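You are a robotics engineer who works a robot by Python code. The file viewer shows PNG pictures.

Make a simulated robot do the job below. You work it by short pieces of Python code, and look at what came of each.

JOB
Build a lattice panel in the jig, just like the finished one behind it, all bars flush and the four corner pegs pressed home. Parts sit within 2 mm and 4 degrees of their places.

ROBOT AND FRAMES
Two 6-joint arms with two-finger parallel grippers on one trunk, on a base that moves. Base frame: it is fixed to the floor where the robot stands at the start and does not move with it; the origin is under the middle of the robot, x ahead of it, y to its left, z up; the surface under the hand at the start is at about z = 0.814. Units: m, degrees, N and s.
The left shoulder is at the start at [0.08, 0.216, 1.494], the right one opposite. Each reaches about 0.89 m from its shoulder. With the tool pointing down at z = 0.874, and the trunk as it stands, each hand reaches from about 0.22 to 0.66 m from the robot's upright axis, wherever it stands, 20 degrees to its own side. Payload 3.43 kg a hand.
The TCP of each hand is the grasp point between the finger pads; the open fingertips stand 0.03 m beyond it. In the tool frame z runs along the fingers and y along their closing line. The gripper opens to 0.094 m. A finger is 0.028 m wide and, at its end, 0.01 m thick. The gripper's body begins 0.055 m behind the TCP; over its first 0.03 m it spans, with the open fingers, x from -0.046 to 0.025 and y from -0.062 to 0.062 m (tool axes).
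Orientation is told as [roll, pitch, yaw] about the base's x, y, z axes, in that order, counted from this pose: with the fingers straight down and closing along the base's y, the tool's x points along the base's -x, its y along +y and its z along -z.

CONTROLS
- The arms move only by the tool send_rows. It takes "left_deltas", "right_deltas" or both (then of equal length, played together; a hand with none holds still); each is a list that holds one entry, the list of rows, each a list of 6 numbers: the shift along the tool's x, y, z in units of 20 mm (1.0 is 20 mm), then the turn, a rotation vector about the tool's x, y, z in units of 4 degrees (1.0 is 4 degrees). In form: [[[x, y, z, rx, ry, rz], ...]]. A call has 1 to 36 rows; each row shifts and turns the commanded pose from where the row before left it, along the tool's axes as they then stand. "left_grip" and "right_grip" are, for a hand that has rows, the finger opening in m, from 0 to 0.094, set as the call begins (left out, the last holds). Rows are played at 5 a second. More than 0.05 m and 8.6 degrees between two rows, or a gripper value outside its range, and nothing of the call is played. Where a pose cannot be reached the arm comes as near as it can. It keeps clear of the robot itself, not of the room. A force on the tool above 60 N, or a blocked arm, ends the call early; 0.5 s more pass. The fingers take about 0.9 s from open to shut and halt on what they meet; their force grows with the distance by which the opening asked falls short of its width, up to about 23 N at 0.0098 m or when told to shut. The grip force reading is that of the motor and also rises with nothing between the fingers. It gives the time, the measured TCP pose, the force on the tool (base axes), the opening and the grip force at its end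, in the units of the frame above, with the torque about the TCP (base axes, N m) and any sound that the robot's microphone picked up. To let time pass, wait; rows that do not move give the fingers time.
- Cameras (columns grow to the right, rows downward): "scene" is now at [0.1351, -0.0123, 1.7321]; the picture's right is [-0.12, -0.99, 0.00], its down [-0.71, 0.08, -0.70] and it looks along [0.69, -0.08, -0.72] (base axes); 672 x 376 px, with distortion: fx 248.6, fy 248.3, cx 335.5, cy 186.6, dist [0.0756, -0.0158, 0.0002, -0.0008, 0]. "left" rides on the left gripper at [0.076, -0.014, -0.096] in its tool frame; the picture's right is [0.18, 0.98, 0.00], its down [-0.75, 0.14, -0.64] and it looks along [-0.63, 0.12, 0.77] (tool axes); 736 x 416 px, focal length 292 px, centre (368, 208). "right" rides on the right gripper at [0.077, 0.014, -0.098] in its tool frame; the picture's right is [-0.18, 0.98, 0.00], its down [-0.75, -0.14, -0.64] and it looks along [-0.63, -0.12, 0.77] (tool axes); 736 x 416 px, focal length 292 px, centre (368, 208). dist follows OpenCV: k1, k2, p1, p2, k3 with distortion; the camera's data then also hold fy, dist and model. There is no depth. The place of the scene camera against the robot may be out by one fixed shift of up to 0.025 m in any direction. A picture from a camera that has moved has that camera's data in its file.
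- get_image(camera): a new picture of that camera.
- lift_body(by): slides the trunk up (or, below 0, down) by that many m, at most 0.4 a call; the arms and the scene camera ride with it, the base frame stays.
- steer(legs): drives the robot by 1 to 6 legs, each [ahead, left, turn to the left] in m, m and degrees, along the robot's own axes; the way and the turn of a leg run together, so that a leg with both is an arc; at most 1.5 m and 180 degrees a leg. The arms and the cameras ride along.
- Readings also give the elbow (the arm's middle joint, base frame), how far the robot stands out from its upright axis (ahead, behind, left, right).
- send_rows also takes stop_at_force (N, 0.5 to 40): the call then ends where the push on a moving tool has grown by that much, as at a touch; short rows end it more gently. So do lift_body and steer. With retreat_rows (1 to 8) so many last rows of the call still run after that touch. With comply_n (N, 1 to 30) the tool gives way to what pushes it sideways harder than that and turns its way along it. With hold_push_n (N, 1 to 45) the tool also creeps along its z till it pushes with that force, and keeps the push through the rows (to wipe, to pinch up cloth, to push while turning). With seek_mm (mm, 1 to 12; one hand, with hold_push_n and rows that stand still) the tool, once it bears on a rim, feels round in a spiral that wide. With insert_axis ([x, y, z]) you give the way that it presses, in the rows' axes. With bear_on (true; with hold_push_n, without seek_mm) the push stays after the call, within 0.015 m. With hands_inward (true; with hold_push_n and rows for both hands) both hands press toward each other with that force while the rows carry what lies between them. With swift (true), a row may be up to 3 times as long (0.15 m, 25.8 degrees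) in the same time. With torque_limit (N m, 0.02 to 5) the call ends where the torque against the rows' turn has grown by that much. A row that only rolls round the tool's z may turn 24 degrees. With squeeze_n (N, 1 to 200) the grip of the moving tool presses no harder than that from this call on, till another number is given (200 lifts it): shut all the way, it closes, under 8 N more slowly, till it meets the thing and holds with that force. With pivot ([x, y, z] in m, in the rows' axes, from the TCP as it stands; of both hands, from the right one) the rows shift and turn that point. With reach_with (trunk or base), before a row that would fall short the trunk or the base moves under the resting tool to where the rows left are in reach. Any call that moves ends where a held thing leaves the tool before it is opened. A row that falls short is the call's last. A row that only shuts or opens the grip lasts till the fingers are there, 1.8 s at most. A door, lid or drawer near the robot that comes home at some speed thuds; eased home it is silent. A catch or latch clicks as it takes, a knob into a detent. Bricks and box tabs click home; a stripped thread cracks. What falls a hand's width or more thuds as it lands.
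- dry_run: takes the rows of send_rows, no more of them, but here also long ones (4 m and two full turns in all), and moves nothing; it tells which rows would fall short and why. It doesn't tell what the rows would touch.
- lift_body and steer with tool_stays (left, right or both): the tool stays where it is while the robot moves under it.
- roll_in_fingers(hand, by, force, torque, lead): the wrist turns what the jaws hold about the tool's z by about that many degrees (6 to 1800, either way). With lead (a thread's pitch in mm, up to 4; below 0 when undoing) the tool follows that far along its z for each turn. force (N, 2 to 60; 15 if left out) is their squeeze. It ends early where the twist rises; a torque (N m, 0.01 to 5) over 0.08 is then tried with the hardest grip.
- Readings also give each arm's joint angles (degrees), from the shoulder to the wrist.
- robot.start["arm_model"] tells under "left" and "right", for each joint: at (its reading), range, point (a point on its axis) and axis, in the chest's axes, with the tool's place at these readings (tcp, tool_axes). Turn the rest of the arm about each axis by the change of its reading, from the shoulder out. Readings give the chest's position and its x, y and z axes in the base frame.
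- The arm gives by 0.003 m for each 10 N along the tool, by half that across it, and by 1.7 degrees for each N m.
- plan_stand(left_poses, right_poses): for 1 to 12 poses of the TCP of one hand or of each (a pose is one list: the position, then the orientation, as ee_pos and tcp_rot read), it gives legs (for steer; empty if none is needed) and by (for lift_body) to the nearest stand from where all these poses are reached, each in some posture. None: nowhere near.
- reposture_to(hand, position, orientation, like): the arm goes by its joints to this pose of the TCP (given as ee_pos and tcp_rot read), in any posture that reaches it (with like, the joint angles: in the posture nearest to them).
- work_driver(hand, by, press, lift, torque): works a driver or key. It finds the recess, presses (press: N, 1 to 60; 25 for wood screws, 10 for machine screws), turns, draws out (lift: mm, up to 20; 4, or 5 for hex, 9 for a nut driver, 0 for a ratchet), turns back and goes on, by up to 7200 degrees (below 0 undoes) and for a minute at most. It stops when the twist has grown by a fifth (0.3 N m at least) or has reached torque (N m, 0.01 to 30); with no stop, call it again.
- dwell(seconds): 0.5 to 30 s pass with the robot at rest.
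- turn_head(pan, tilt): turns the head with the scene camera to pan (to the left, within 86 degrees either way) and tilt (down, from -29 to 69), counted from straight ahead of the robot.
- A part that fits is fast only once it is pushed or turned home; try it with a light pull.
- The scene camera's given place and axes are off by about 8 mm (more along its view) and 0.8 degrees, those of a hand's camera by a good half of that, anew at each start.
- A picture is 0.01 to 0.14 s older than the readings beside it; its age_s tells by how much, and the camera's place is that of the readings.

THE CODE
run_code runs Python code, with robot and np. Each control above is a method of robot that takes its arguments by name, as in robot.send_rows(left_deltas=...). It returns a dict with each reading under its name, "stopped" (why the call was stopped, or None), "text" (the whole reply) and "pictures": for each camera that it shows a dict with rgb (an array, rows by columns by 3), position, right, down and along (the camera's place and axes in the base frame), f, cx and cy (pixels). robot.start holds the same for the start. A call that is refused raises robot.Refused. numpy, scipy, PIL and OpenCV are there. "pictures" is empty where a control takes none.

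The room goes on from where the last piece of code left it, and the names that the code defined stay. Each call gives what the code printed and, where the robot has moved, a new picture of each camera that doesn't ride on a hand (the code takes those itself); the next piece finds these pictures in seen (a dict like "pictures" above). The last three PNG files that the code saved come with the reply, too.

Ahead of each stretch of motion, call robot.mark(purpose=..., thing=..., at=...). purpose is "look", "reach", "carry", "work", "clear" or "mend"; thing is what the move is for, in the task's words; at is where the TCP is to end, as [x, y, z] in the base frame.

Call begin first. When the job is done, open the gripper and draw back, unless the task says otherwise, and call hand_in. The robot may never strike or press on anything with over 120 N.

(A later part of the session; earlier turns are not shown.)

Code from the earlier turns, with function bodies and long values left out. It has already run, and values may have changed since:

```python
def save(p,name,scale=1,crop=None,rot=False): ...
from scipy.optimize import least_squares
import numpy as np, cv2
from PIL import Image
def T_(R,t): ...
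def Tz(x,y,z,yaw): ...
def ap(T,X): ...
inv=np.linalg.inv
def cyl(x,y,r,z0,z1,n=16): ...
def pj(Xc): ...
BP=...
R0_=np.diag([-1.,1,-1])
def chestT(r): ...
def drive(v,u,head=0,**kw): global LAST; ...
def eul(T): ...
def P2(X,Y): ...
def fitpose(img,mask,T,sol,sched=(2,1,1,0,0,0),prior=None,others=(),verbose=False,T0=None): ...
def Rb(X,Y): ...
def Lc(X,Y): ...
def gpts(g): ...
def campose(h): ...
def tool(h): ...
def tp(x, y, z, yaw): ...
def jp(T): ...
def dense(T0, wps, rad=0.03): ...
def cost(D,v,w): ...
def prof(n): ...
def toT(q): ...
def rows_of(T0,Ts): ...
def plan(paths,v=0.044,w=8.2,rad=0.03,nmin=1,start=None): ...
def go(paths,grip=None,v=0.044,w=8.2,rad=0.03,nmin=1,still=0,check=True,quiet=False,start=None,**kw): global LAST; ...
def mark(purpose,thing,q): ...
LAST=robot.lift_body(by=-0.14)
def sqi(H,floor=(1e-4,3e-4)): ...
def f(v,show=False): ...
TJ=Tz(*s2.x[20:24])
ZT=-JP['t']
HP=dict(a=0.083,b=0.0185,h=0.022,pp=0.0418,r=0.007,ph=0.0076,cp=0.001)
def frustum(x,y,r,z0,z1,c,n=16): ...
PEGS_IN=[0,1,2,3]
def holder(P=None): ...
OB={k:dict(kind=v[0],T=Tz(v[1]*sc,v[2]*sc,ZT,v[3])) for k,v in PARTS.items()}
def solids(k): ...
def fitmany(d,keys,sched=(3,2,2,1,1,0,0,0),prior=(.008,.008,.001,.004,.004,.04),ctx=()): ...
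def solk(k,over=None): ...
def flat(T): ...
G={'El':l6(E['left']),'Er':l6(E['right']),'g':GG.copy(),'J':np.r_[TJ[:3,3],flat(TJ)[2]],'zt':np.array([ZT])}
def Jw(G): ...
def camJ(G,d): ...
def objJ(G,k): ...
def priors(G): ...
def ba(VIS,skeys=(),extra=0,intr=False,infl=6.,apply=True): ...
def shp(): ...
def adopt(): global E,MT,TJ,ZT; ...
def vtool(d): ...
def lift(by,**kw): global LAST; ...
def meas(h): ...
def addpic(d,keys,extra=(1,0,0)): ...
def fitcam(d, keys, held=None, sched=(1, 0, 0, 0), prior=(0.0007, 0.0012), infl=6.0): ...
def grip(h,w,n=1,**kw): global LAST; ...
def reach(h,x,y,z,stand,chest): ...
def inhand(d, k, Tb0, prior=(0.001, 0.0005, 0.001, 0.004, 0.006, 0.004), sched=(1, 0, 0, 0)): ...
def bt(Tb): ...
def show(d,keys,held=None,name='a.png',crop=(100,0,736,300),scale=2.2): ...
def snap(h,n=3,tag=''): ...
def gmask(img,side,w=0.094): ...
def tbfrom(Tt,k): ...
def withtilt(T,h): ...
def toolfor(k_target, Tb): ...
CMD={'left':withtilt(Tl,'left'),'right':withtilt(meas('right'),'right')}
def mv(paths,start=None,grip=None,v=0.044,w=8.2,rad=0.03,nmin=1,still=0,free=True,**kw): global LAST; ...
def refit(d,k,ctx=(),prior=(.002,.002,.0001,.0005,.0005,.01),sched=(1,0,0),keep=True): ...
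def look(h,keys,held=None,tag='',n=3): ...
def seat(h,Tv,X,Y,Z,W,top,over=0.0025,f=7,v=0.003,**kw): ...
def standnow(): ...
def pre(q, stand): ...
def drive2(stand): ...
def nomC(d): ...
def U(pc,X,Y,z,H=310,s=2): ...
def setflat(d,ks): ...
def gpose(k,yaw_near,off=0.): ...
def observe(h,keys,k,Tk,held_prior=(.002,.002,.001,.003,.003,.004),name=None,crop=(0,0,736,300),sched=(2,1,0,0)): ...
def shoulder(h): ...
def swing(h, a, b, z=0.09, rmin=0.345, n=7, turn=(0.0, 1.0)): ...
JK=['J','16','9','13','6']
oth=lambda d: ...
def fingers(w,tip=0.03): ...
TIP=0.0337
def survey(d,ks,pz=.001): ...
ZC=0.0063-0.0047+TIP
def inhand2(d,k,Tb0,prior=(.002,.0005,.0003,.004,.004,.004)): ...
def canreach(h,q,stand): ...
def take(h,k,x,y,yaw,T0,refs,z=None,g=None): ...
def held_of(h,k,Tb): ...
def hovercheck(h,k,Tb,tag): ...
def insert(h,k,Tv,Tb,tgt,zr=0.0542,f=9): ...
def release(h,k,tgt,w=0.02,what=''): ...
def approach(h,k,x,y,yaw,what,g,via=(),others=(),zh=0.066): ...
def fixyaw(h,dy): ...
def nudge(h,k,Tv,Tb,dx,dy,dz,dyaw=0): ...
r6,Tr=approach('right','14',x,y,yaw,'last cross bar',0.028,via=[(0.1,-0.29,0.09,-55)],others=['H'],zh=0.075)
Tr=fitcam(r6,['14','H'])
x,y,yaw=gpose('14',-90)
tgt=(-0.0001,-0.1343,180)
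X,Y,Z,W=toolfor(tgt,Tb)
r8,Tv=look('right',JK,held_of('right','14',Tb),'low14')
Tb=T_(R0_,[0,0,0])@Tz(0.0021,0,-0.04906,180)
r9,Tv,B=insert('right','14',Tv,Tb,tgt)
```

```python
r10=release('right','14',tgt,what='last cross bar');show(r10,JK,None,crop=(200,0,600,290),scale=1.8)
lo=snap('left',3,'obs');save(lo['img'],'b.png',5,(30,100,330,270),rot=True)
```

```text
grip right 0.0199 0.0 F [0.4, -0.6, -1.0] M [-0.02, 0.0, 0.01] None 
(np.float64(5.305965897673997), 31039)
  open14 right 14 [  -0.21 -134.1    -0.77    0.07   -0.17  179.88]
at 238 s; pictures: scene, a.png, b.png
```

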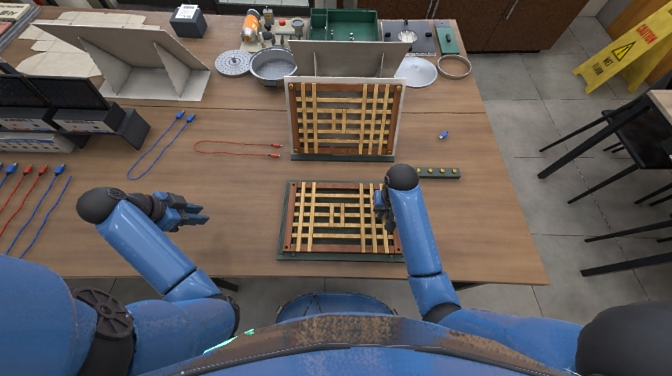

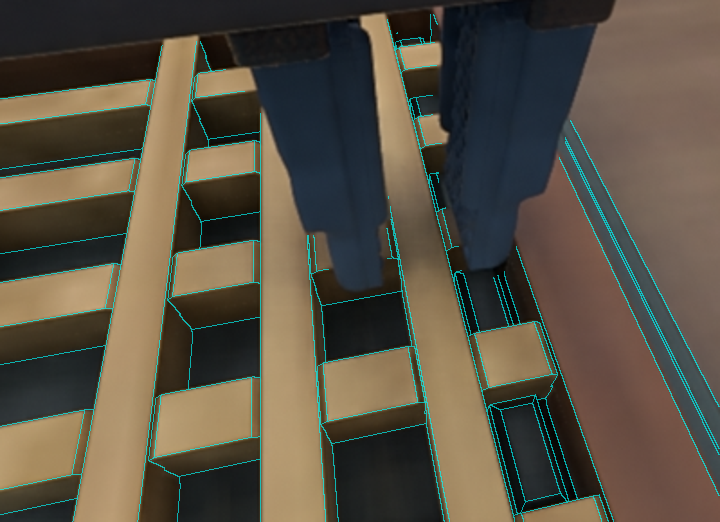

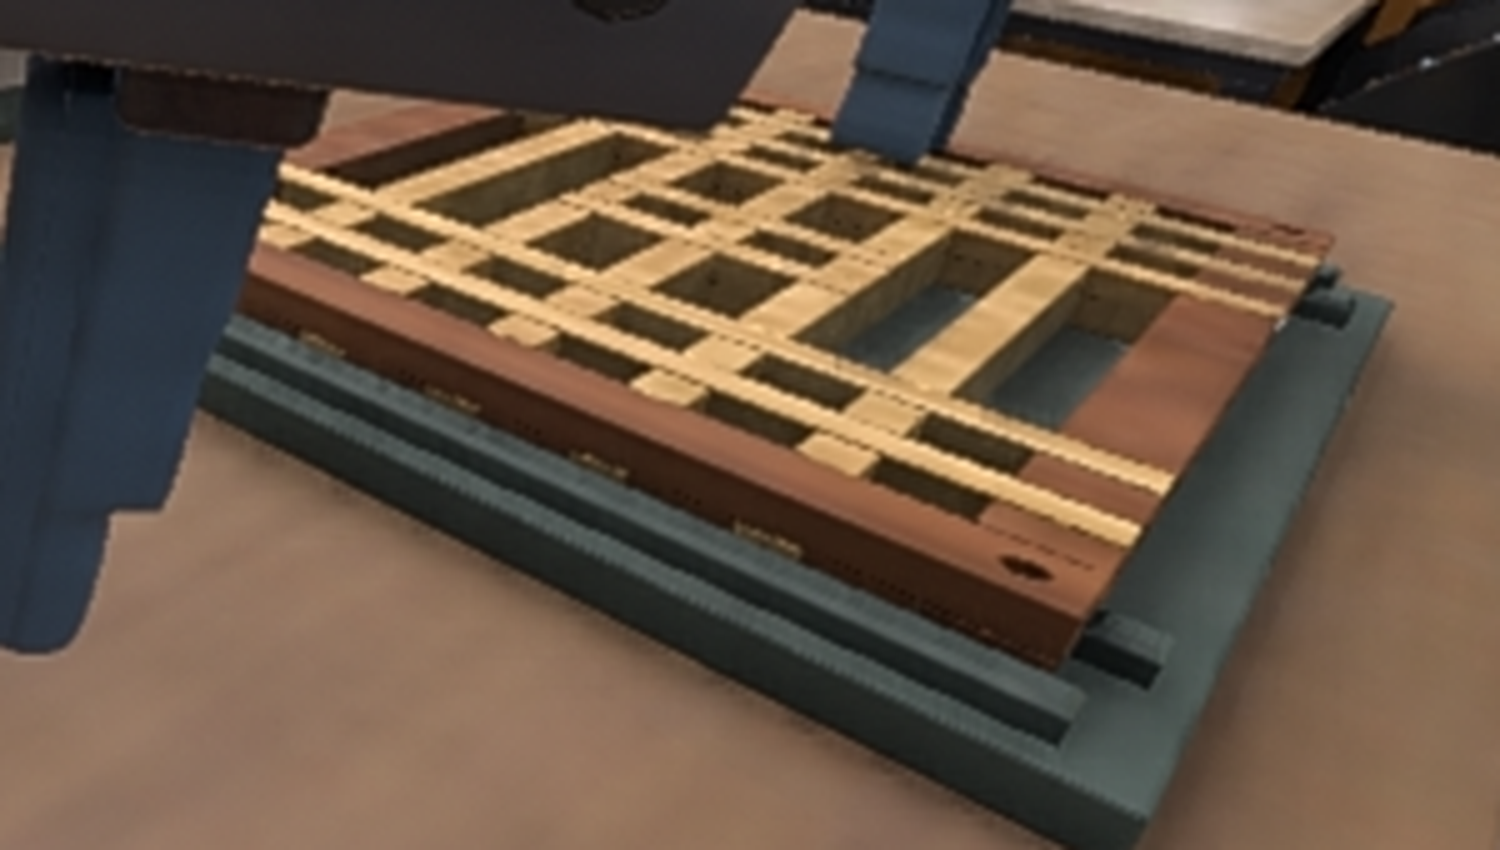

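```python
OB['14']['T']=Tz(-0.0001,-0.1342,0,180)
def pegxy(i): return ap(OB['H']['T'],[0,(1.5-i)*HP['pp'],0])[:2]
ZH=ZT+HP['h'];ZP=ZH+0.0028+TIP;print(ZH,ZP,[pegxy(i) for i in range(4)])
def pegapproach(i):
    x,y=pegxy(i);e=jp(CMD['right']);mark('reach','corner peg',(x,y,ZP))
    mv({'right':[(e[0]/1e3,e[1]/1e3,0.088,0),(x,y,0.088,0),(x,y,0.068,0)]},rad=0.025,grip={'right':0.027})
    d,T=look('right',['H'],tag='hoverpeg');show(d,['H'],crop=(150,0,600,290),scale=2);return d,T
r11,Tr=pegapproach(0)
```

```text
0.006168818661298089 0.04266881866129809 [array([ 0.1799, -0.2721]), array([ 0.1799, -0.3141]), array([ 0.1799, -0.356 ]), array([ 0.1799, -0.398 ])]
right rows 8 at [ 179.8  -271.3    67.71    0.21   -0.03    0.01] -cmd [-0.11  0.79 -0.29  0.21 -0.03  0.01] F [-0.1, 0.8, -0.9] M [0.01, -0.03, 0.02] w 0.0268 q [  7  28   0  70   0 -98  -7]
  look hoverpeg [ 179.22 -272.05   67.99    0.3     0.02   -0.04] meas [ 179.8  -271.3    67.71    0.21   -0.03    0.01] q 4.9 6211
at 240 s; pictures: scene, a.png
```

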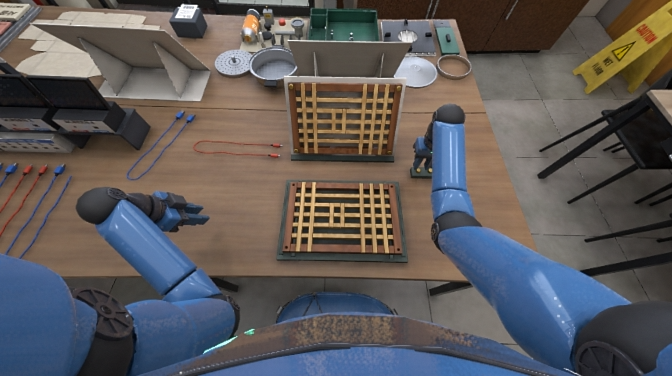

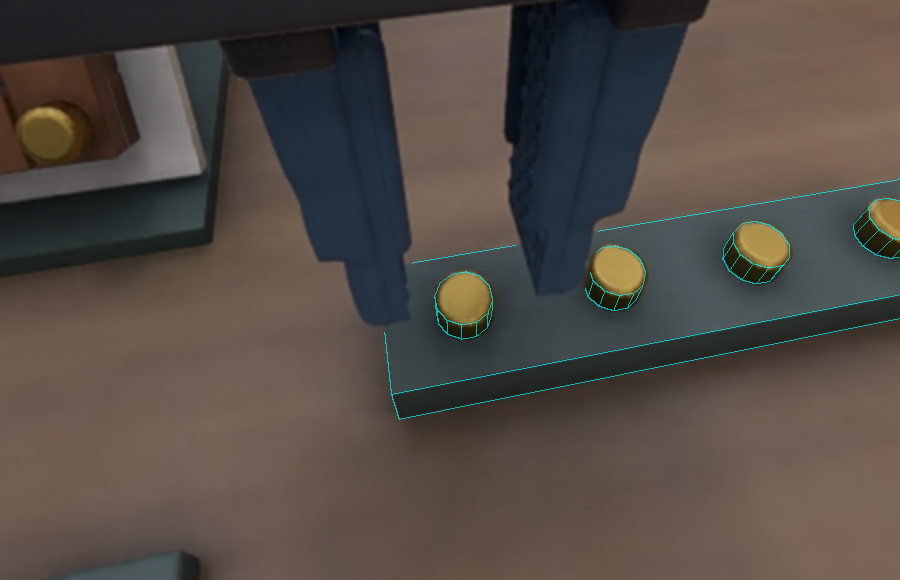

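```python
def pegtake(i,Tr):
    x,y=pegxy(i)
    mv({'right':[(x,y,0.055,0),(x,y,ZP-0.0005,0)]},start={'right':Tr},v=0.01)
    d,T=look('right',['H'],tag='atpeg');P=bt(inv(T)@TJ@Tz(x,y,ZH,0));print('  peg in hand',P,'tips over block',jp(T)[2]-TIP*1e3-ZH*1e3)
    return d,T,P
r12,Tr,P=pegtake(0,Tr)
assert abs(P[1])<1.5 and abs(P[0])<3
grip('right',0.0);PEGS_IN.remove(0)
x,y=pegxy(0);mark('carry','corner peg',(0.108,-0.169,0.057))
r=mv({'right':[(x,y,ZP+0.03,0)]},start={'right':Tr},v=0.008)
r13=snap('right',4,'pegup');save(r13['img'],'a.png',6,(290,70,470,230),rot=True)
```

```text
right rows 4 at [ 180.24 -270.66   43.48    0.17   -0.02   -0.  ] -cmd [-0.34  1.28  1.38  0.17 -0.02 -0.04] F [0.5, 0.6, -0.1] M [-0.03, -0.02, -0.01] w 0.0268 q [  7  28   0  66   0 -94  -7]
  look atpeg [ 179.72 -272.02   43.25    0.28    0.05   -0.02] meas [ 180.24 -270.66   43.48    0.17   -0.02   -0.  ] q 5.1 7037
  peg in hand [  0.22  -0.25 -37.08  -0.28  -0.05   0.02] tips over block 3.381181338701908
grip right 0.0147 23.0 F [0.6, 0.3, 0.0] M [-0.01, 0.04, -0.01] None 
right rows 5 at [ 180.43 -272.27   73.46    0.16   -0.11    0.03] -cmd [-0.25 -0.58  1.59  0.16 -0.11 -0.03] F [-0.2, 0.2, -0.2] M [0.01, 0.01, 0.03] w 0.0146 q [  7  28   0  71   0 -99  -7]
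at 243 s; pictures: scene, a.png
```

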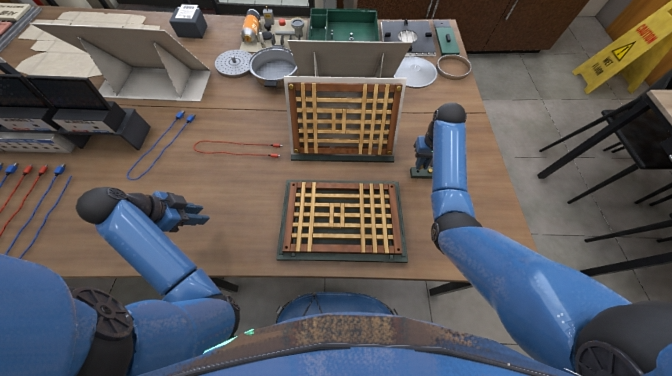

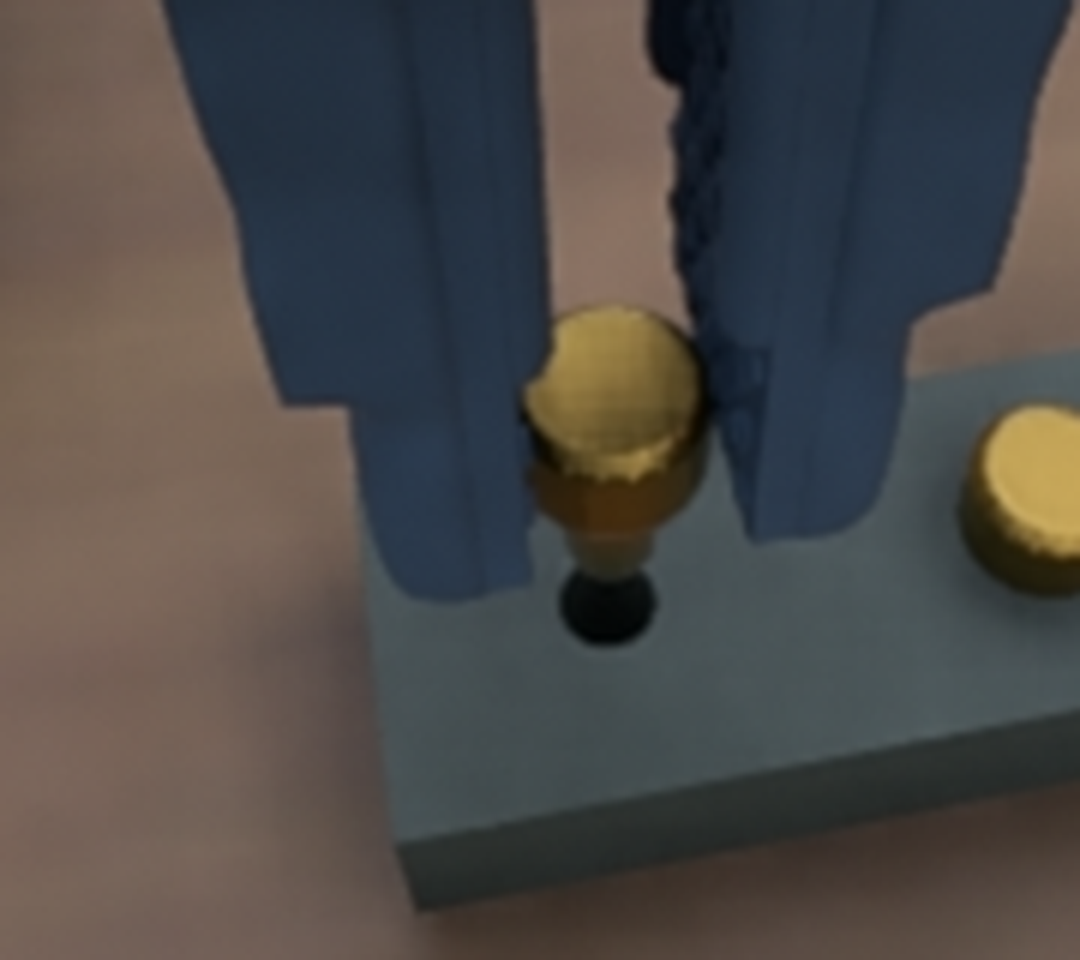

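```python
PP=dict(R=0.0075,H=0.009,r=0.0037,L=0.018,ct=0.0012,tv=0.003,ce=0.001)
def peg(P=None):
    P=P or PP;n=16;a=np.arange(n)*2*np.pi/n
    N,d,V=cyl(0,0,P['r'],-P['L'],1e-4,n);nn=np.c_[P['tv']*np.cos(a),P['tv']*np.sin(a),-P['ct']*np.ones(n)];nn/=np.linalg.norm(nn,axis=1,keepdims=True)
    dd=nn[:,0]*(P['r']-P['ct'])*np.cos(a)+nn[:,1]*(P['r']-P['ct'])*np.sin(a)-nn[:,2]*P['L']
    return [frustum(0,0,P['R'],0,P['H'],P['ce'],n),(np.r_[N,nn],np.r_[d,dd],V)]
def circ(T,r,z,n=60): a=np.linspace(0,2*np.pi,n);return pj(ap(T,np.c_[r*np.cos(a),r*np.sin(a),np.full(n,z)]))
def drawpeg(d,Tp,holes=(),name='a.png',crop=(335,90,425,200),s=9,gain=1.6):
    x0,y0,x1,y1=crop;im=np.array(Image.fromarray(np.clip(d['img'][y0:y1,x0:x1]*gain,0,255).astype(np.uint8)).resize(((x1-x0)*s,(y1-y0)*s),Image.BICUBIC))
    def pl(u,col): cv2.polylines(im,[np.round(((u-[x0,y0])+.5)*s*16-8).astype(np.int32)],False,col,1,cv2.LINE_AA,4)
    if Tp is not None:
        T=inv(MT[d['h']])@Tp
        for r_,z in((PP['R']-PP['ce'],PP['H']),(PP['R'],0),(PP['r'],-PP['L']+PP['tv']),(PP['r']-PP['ct'],-PP['L'])): pl(circ(T,r_,z),(0,255,255))
    for (hx,hy,hz,hr) in holes: pl(circ(inv(d['C'])@Tz(hx,hy,hz,0),hr,0),(255,0,255))
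    im=im[::-1,::-1]
    if name: Image.fromarray(im).save(name)
    return im
Tp=T_(R0_,[0,0,0])@Tz(P[0]/1e3,0,P[2]/1e3,0)
Tr=fitcam(r13,['H'],(peg(),inv(MT['right'])@Tp));print(jp(Tr))
_=drawpeg(r13,Tp,[(x,y,ZH,0.0042)])
```

```text
[ 179.11 -272.81   72.91    0.27   -0.05   -0.04]
at 243 s; pictures: a.png
```

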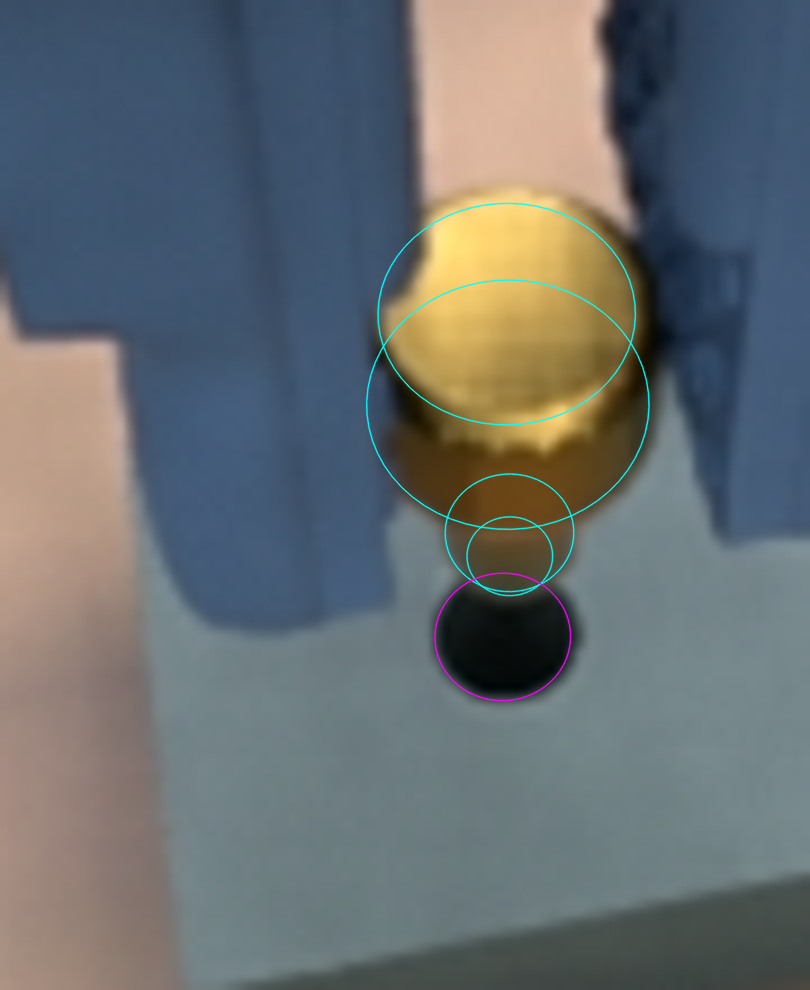

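```python
Tp=T_(R0_,[0,0,0])@Tz(P[0]/1e3,-0.0003,P[2]/1e3,0);ZS=0.0203
def holexy(k,s): return ap(OB[k]['T'],[s*(BP['C']-0.011),0,0])[:2]
def pegaim(H,Tp): e=bt(Tp)/1e3;return H[0]-e[0],H[1]-e[1],ZS-e[2]
def peglook(H,Tp,tag):
    d,T=look('right',JK,(peg(),inv(MT['right'])@Tp),tag);A=inv(TJ)@T@Tp;print('  tip',(ap(A,[0,0,-PP['L']])-[H[0],H[1],ZS])*1e3,'head over stile',(A[2,3]-ZS)*1e3);return d,T
H=holexy('8',-1);print(H);X,Y,Z=pegaim(H,Tp)
r=mv({'right':[(x,y,0.09,0),(X,Y,0.092,0),(X,Y,Z+0.026,0)]},rad=0.015,v=0.025)
r14,Tv=peglook(H,Tp,'overFR');_=drawpeg(r14,Tp,[(H[0],H[1],ZS,0.0039)])
```

```text
[ 0.1079 -0.169 ]
right rows 8 at [ 109.84 -168.62   82.06    0.14   -0.1    -0.02] -cmd [ 2.16  0.09 -1.32  0.14 -0.1  -0.02] F [0.0, -0.4, -0.7] M [0.0, -0.03, 0.01] w 0.0144 q [  -5   16    0   91    0 -107    5]
  look overFR [ 108.78 -169.5    82.3     0.35   -0.07    0.01] meas [ 109.84 -168.62   82.06    0.14   -0.1    -0.02] q 4.9 16016
  tip [ 1.1597 -0.4531  6.9196] head over stile 24.919222236507483
at 245 s; pictures: scene, a.png
```

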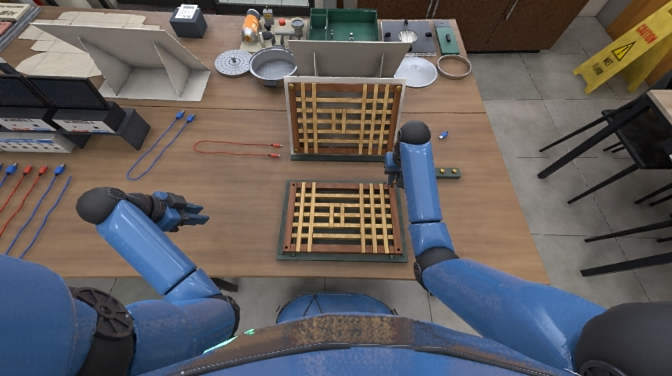

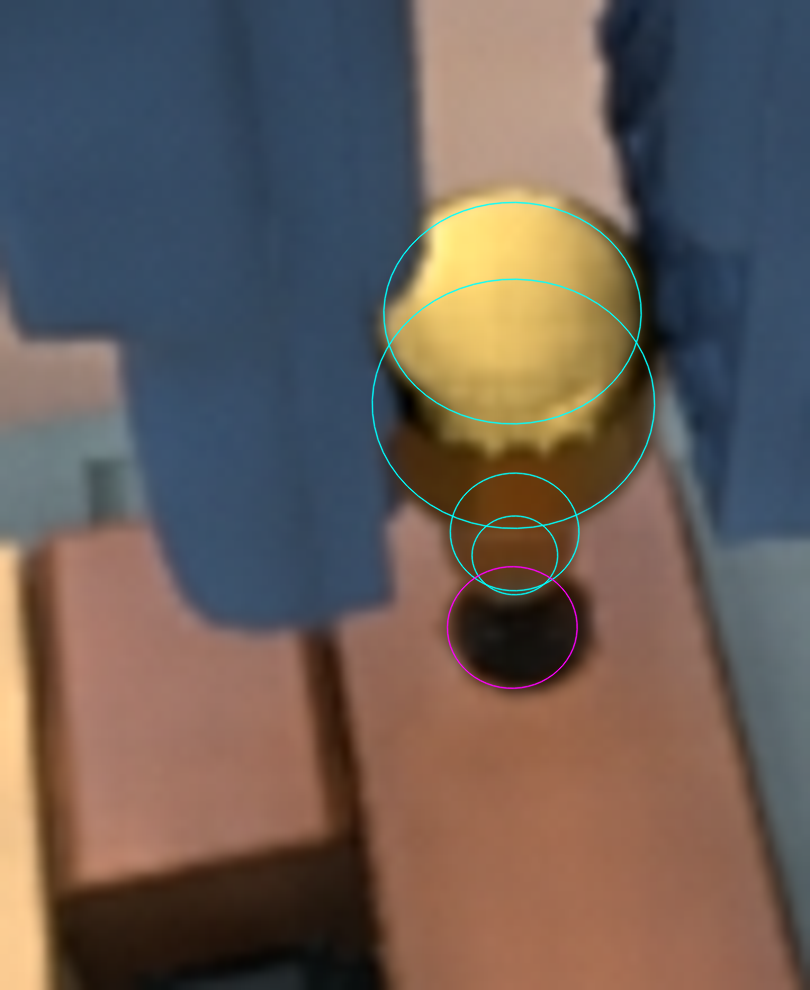

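```python
from scipy.ndimage import map_coordinates
def findhole(d,H,a0=55):
    g=d['img'][...,0];Ci=inv(d['C']);c=np.array(H[:2],float)
    for it in range(3):
        pts=[]
        for a in np.radians(np.arange(a0,361-a0,10)):
            rs=np.arange(0.002,0.0065,0.0001);Pw=np.c_[c[0]+rs*np.cos(a),c[1]+rs*np.sin(a),np.full(len(rs),ZS)];u=pj(ap(Ci,Pw))
            v=map_coordinates(g,[u[:,1],u[:,0]],order=3);th=(v[:5].mean()+v[-5:].mean())/2;j=np.argmax(v>th)
            if j>0 and v[-5:].mean()-v[:5].mean()>20: pts.append(Pw[j-1,:2]+(Pw[j,:2]-Pw[j-1,:2])*(th-v[j-1])/(v[j]-v[j-1]))
        pts=np.array(pts);s_=least_squares(lambda q:np.linalg.norm(pts-q[:2],axis=1)-q[2],np.r_[c,0.004],loss='soft_l1',f_scale=1e-4,x_scale=1e-3);c=s_.x[:2]
    print('  hole',s_.x*1e3,'rms',(s_.fun.std()*1e3).round(2),len(pts));return c
def peginsert(H,Tp,Tv,f=10):
    A=inv(TJ)@Tv@Tp;tip=ap(A,[0,0,-PP['L']]);e=jp(Tv)/1e3;X=e[0]+H[0]-tip[0];Y=e[1]+H[1]-tip[1];Z=e[2]-(A[2,3]-ZS)
    mv({'right':[(X,Y,Z+0.021,0),(X,Y,Z-0.0005,0)]},v=0.003,rad=0.001,start={'right':Tv},stop_at_force=f)
    return peglook(H,Tp,'inpeg')
H=findhole(r14,H)
mark('work','corner peg',(H[0],H[1],Z))
r15,Tv=peginsert(H,Tp,Tv);_=drawpeg(r15,Tp,[(H[0],H[1],ZS,0.0041)],s=7)
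```

```text
hole [ 107.9186 -169.6076    4.2147] rms 0.05 26
right rows 11 at [ 107.8  -168.77   61.86    0.08   -0.31   -0.06] -cmd [ 0.72  0.06  4.23  0.08 -0.31 -0.05] F [-0.3, -0.4, 8.7] M [-0.05, 0.03, 0.02] w 0.0144 q [  -5   15    0   89    0 -103    5]
  look inpeg [ 107.27 -169.19   61.36    0.18   -0.3    -0.05] meas [ 107.8  -168.77   61.86    0.08   -0.31   -0.06] q 3.7 17453
  tip [ -0.1456   0.2981 -14.0209] head over stile 3.978731864597941
at 248 s; pictures: scene, a.png
```

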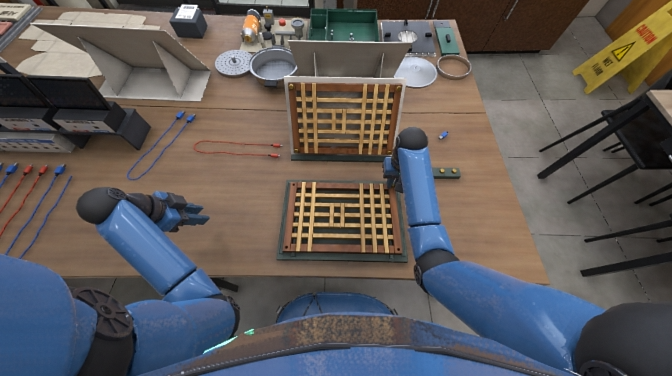

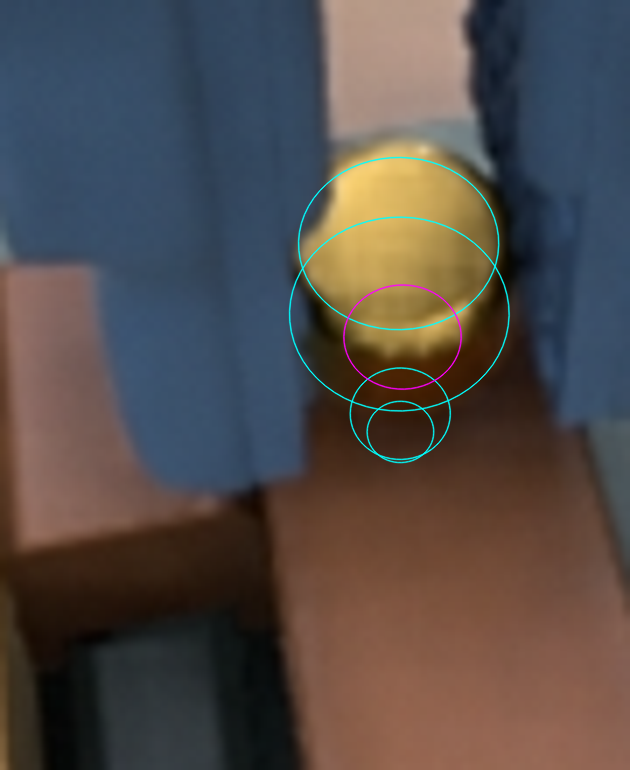

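```python
def push(h,dz,v=0.002,still=2):
    e=jp(CMD[h]);q=(e[0]/1e3,e[1]/1e3,e[2]/1e3-dz,e[5],e[3],e[4]);mv({h:[q]},v=v,free=False,still=still);print('  mean',LAST.get(h+'_mean force'))
push('right',0.009)
r16,Tv=peglook(H,Tp,'push1');_=drawpeg(r16,Tp,[(H[0],H[1],ZS,0.0075)],s=7,gain=2.2)
```

```text
right rows 9 at [ 109.04 -169.33   54.9     0.06   -0.38   -0.03] -cmd [ 1.96 -0.5   6.27  0.06 -0.38 -0.02] F [-0.7, -1.7, 14.1] M [-0.02, 0.06, 0.01] w 0.0148 q [  -5   15    0   88    0 -102    5]
STOP/NOTE: None ['heard: snap']
  mean [-0.5, -1.19, 12.86]
  look push1 [ 107.95 -169.12   55.06    0.     -0.43   -0.13] meas [ 109.04 -169.33   54.9     0.06   -0.38   -0.03] q 5.4 17707
  tip [  0.6667   0.186  -20.3192] head over stile -2.31966586683887
at 249 s; pictures: scene, a.png
```

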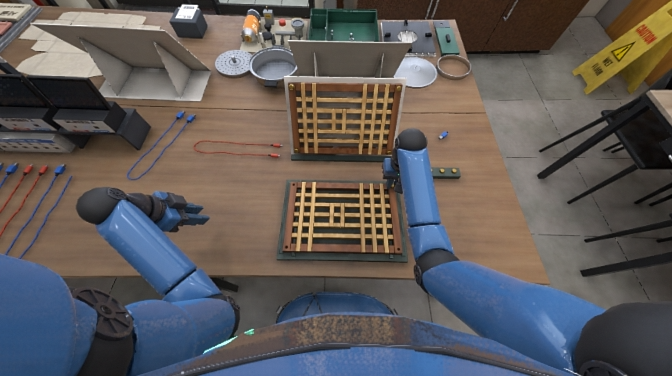

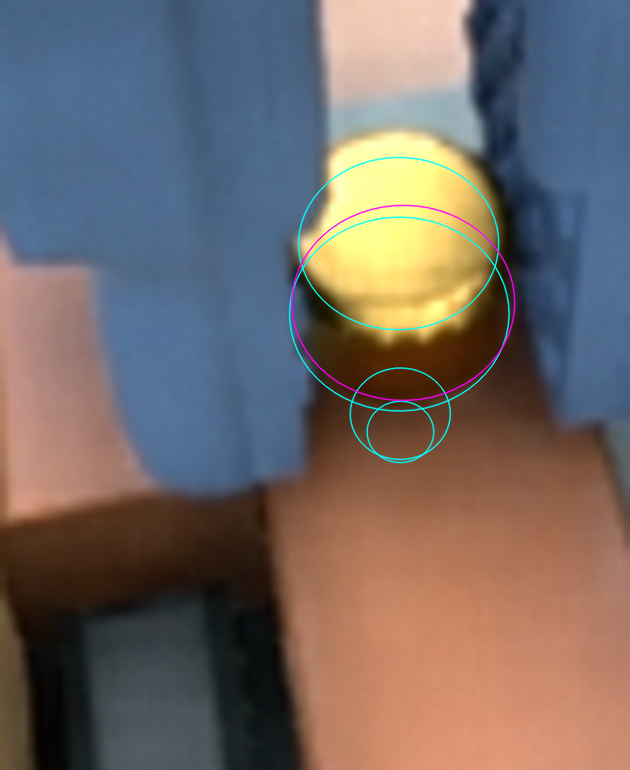

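```python
print(jp(CMD['right']), jp(meas('right')))
print(PEGS_IN)
```

```text
[ 107.08 -168.83   48.63    0.      0.     -0.01] [ 109.04 -169.33   54.9     0.06   -0.38   -0.03]
[1, 2, 3]
at 249 s; pictures: none, as the robot has not moved
```

```python
mark('clear','corner peg',(0.108,-0.169,0.088))
push('right',-0.006,v=0.004,still=0)
grip('right',0.027)
d,Tv=look('right',JK,tag='rel0');show(d,[],None,'b.png',(250,40,500,260),3)
```

```text
right rows 2 at [ 108.81 -169.55   55.34    0.26   -0.12   -0.01] -cmd [ 1.73 -0.72  0.71  0.26 -0.12  0.  ] F [-0.2, 0.3, 1.9] M [-0.01, 0.03, -0.03] w 0.0148 q [  -5   15    0   88    0 -102    5]
  mean None
grip right 0.0266 0.1 F [-0.1, -0.2, -0.2] M [0.0, 0.0, 0.0] None 
  look rel0 [ 106.94 -170.82   54.11    0.32   -0.19   -0.05] meas [ 107.42 -170.46   54.34    0.22   -0.12   -0.04] q 4.2 18344
at 251 s; pictures: scene, b.png
```

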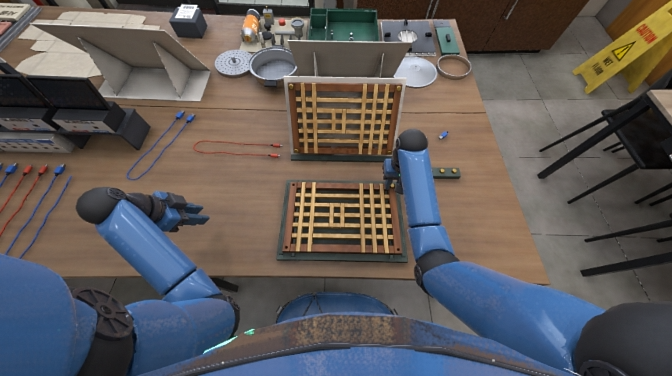

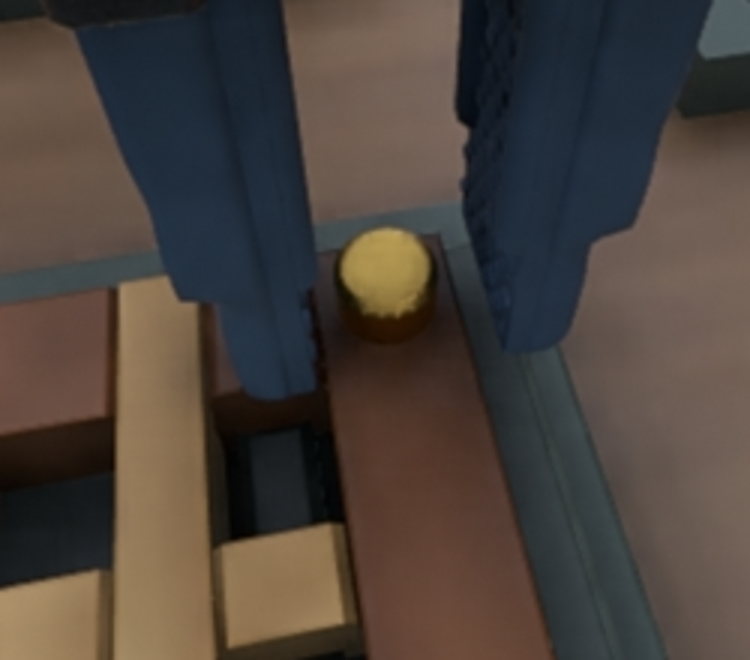

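```python
H0=holexy('8',-1);print(H0,PP)
A0=TJ@Tz(H0[0],H0[1],ZS,0)
drawpeg(d,inv(Tv)@A0,[],name='c.png')
r,Tr=pegapproach(1)
```

```text
[ 0.1079 -0.169 ] {'R': 0.0075, 'H': 0.009, 'r': 0.0037, 'L': 0.018, 'ct': 0.0012, 'tv': 0.003, 'ce': 0.001}
right rows 7 at [ 181.16 -314.97   68.75    0.21   -0.1     0.07] -cmd [ 1.25 -0.92  0.75  0.21 -0.1   0.07] F [-0.9, 0.4, -0.3] M [-0.01, -0.01, -0.01] w 0.0266 q [ 12  29   0  68   0 -97 -12]
  look hoverpeg [ 179.87 -315.92   68.66    0.27   -0.06   -0.03] meas [ 181.16 -314.97   68.75    0.21   -0.1     0.07] q 4.3 5857
at 253 s; pictures: scene, c.png, a.png
```

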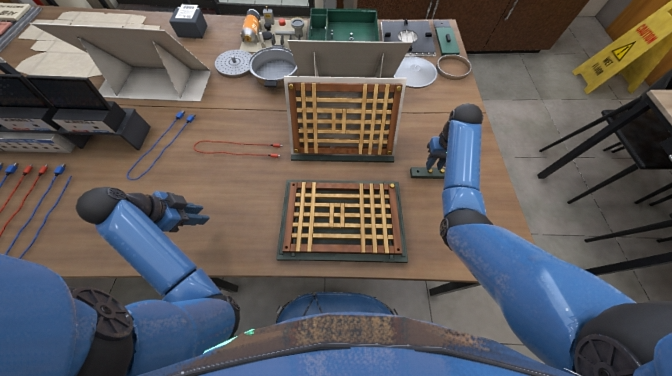

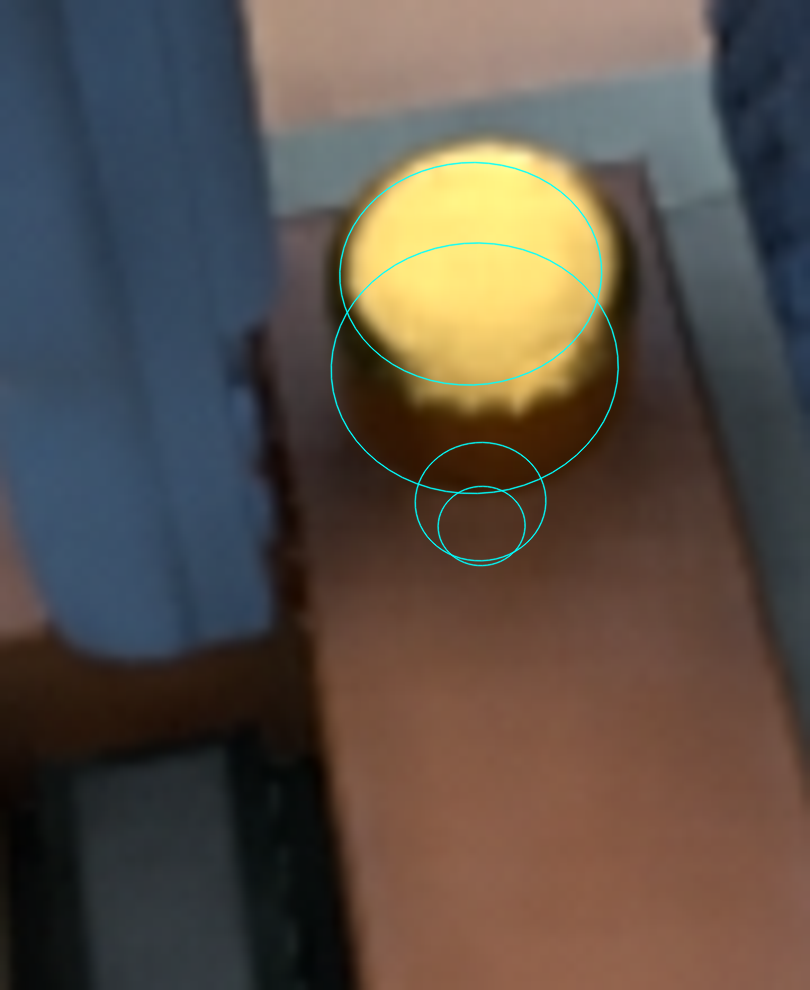

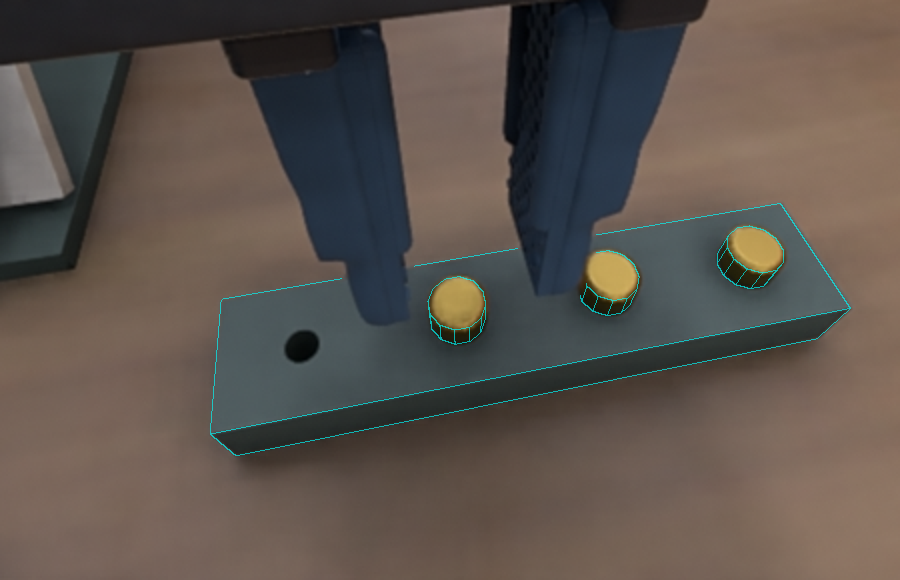

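```python
d,Tr,P=pegtake(1,Tr);show(d,['H'],crop=(250,40,500,260),scale=3)
```

```text
right rows 4 at [ 180.7  -312.42   40.63    0.23   -0.03    0.06] -cmd [ 0.44 -0.01 -1.07  0.23 -0.03  0.03] F [-0.4, 0.6, 0.0] M [-0.01, -0.01, 0.01] w 0.0266 q [ 11  29   0  63   0 -92 -11]
  look atpeg [ 179.55 -313.22   40.8     0.3     0.06   -0.02] meas [ 180.7  -312.42   40.63    0.23   -0.03    0.06] q 4.8 6678
  peg in hand [  0.39  -1.02 -34.62  -0.3   -0.06   0.02] tips over block 0.9311813387019052
at 254 s; pictures: scene, a.png
```

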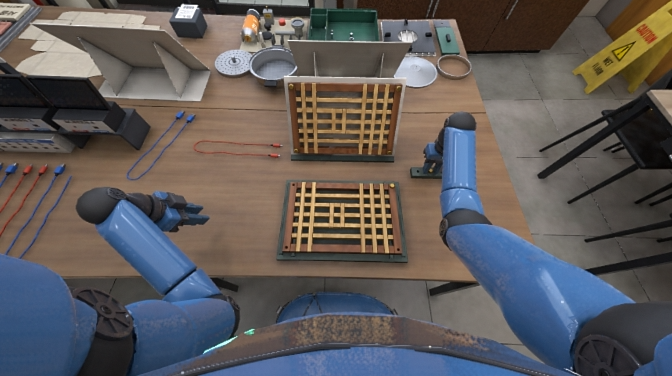

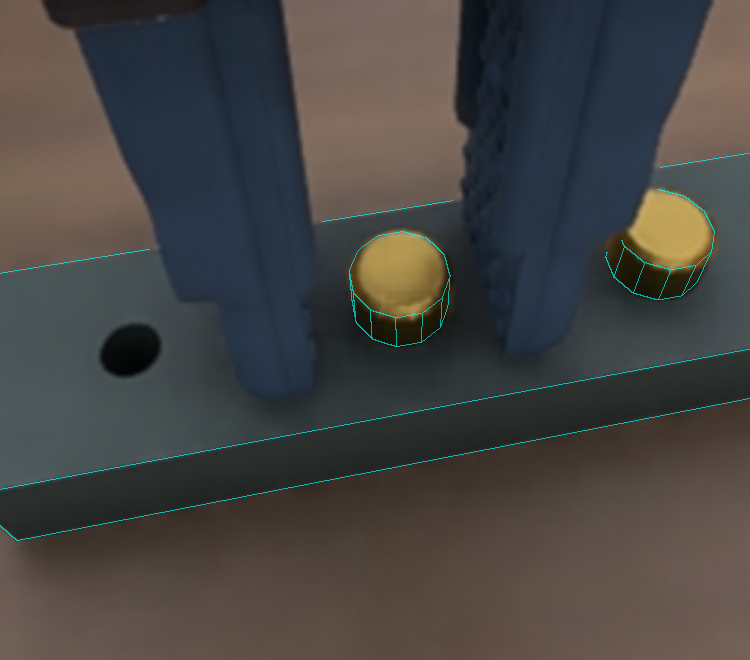

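```python
e=jp(CMD['right'])/1e3
mv({'right':[(e[0],e[1]-0.0007,e[2]+0.0028,0)]},v=0.01,free=False)
d,Tr=look('right',['H'],tag='atpeg');x,y=pegxy(1);P=bt(inv(Tr)@TJ@Tz(x,y,ZH,0));print(P)
grip('right',0.0)
print(OB.keys())
for k in OB:
    if k not in JK and k!='H': print(k, jp(TJ@OB[k]['T']) if 'T' in OB[k] else None)
```

```text
right rows 1 at [ 180.28 -312.31   43.78    0.14   -0.26   -0.04] -cmd [-0.09  0.8  -0.45  0.14 -0.26 -0.04] F [0.1, -0.2, 0.3] M [-0.02, 0.02, 0.01] w 0.0266 q [ 11  29   0  64   0 -93 -11]
  look atpeg [ 179.84 -312.92   43.82    0.23   -0.26   -0.06] meas [ 180.28 -312.31   43.78    0.14   -0.26   -0.04] q 4.6 6613
[ -0.1   -1.28 -37.64  -0.23   0.26   0.06]
grip right 0.0147 23.2 F [0.1, -1.2, 0.2] M [-0.01, 0.02, -0.02] None 
dict_keys(['1', '2', '3', '4', '5', '6', '7', '8', '9', '10', '11', '12', '13', '14', '15', '16', 'H', 'J'])
at 255 s; pictures: scene
```

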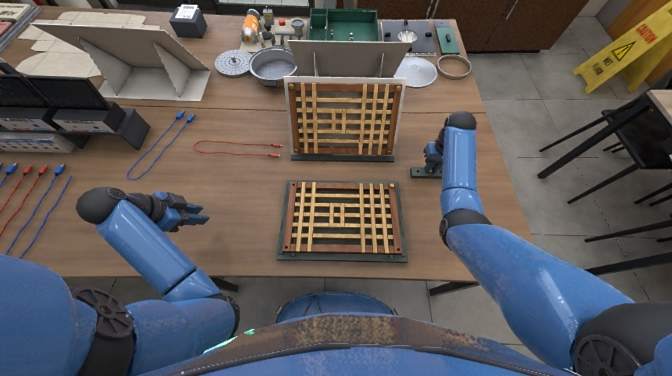

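```python
PEGS_IN.remove(1)
Tp=T_(R0_,[0,0,0])@Tz(P[0]/1e3,-0.0003,P[2]/1e3,0)
H=holexy('7',+1);X,Y,Z=pegaim(H,Tp);print(H,X,Y,Z)
mark('carry','corner peg',(X,Y,Z))
e=jp(CMD['right'])/1e3
mv({'right':[(e[0],e[1],0.093,0),(0.08,-0.205,0.096,0),(X,Y-0.02,0.096,0),(X,Y,Z+0.026,0)]},rad=0.018)
d,Tv=peglook(H,Tp,'overFL');H=findhole(d,H);drawpeg(d,Tp,[(H[0],H[1],ZS,0.0041)]);show(d,[],None,'b.png')
```

```text
[0.1078 0.169 ] 0.1079 0.1693 0.05794
right rows 15 at [106.39 169.34  84.94   0.18  -0.22   0.02] -cmd [-1.51  0.04  1.    0.18 -0.22  0.02] F [-0.4, 0.2, 0.5] M [0.0, -0.03, 0.01] w 0.0146 q [-41  41   0  51   0 -91  40]
  look overFL [107.25 169.26  83.45  -0.02  -0.11  -0.12] meas [106.39 169.34  84.94   0.18  -0.22   0.02] q 6.8 20857
  tip [-0.5429 -0.0569  7.5133] head over stile 25.513276056089502
  hole [107.9379 168.2528   4.2728] rms 0.2 26
at 259 s; pictures: scene, a.png, b.png
```

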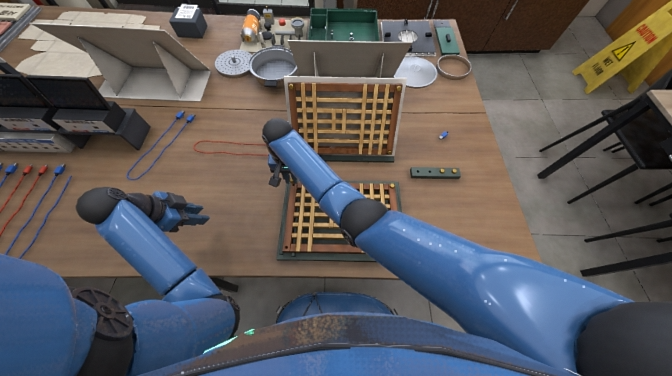

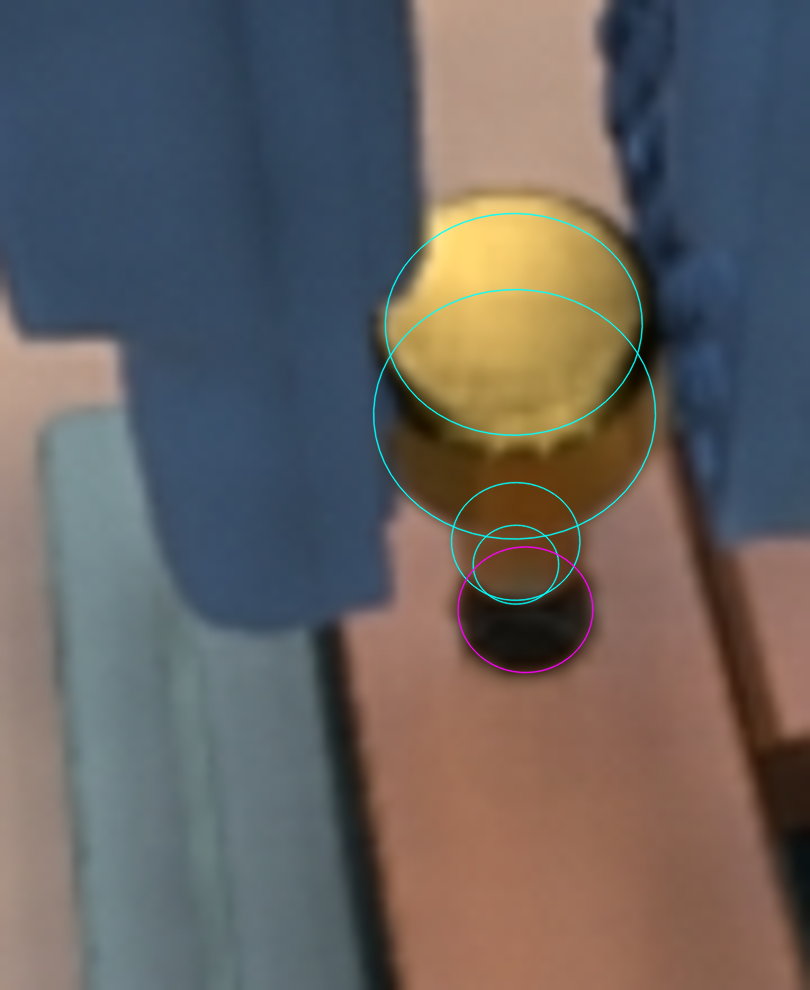

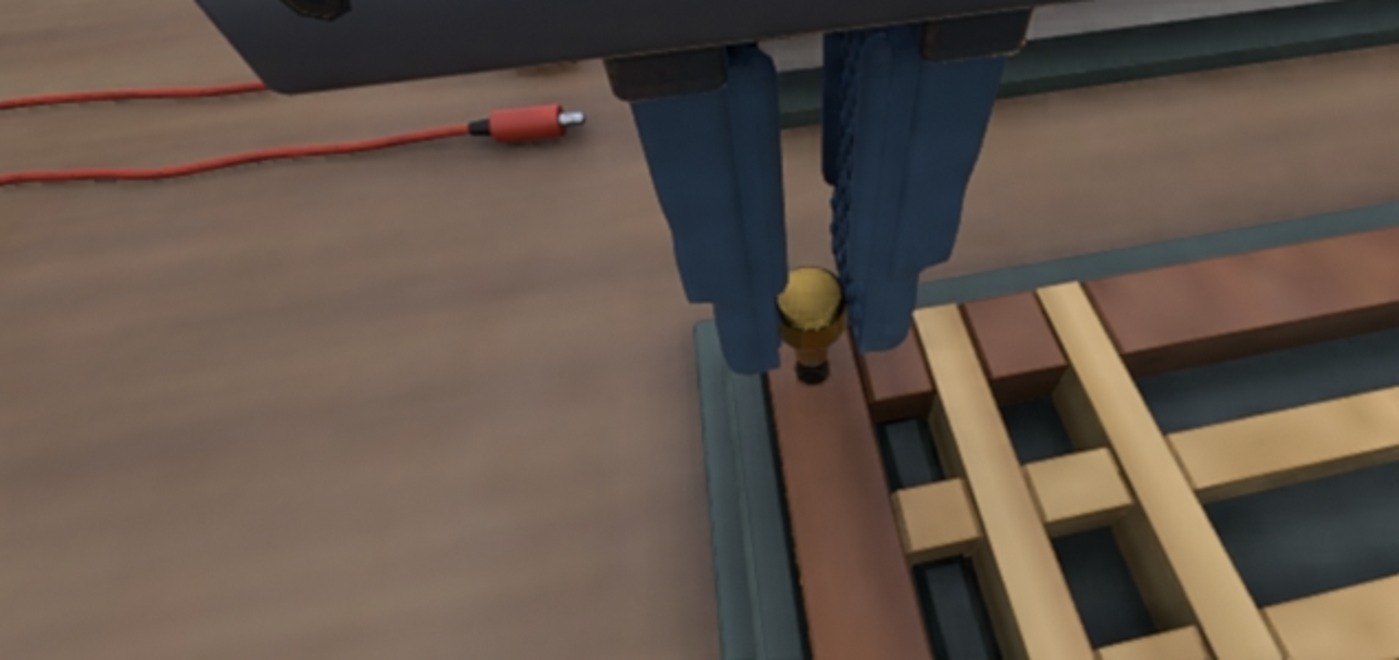

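```python
mark('work','corner peg',(H[0],H[1],Z))
Hq=H+np.array([0,0.0003])
d,Tv=peginsert(Hq,Tp,Tv);drawpeg(d,Tp,[(H[0],H[1],ZS,0.0041)])
```

```text
right rows 11 at [108.01 168.68  62.77   0.2   -0.23  -0.08] -cmd [-0.2  -0.24  4.6   0.2  -0.23 -0.2 ] F [-0.6, -1.2, 6.3] M [-0.07, 0.08, -0.01] w 0.0146 q [-40  42   0  44   0 -86  40]
  look inpeg [108.32 168.63  61.99   0.18  -0.14  -0.08] meas [108.01 168.68  62.77   0.2   -0.23  -0.08] q 4.8 20435
  tip [  0.4217  -0.0542 -13.9549] head over stile 4.044946160278326
at 261 s; pictures: scene, a.png
```

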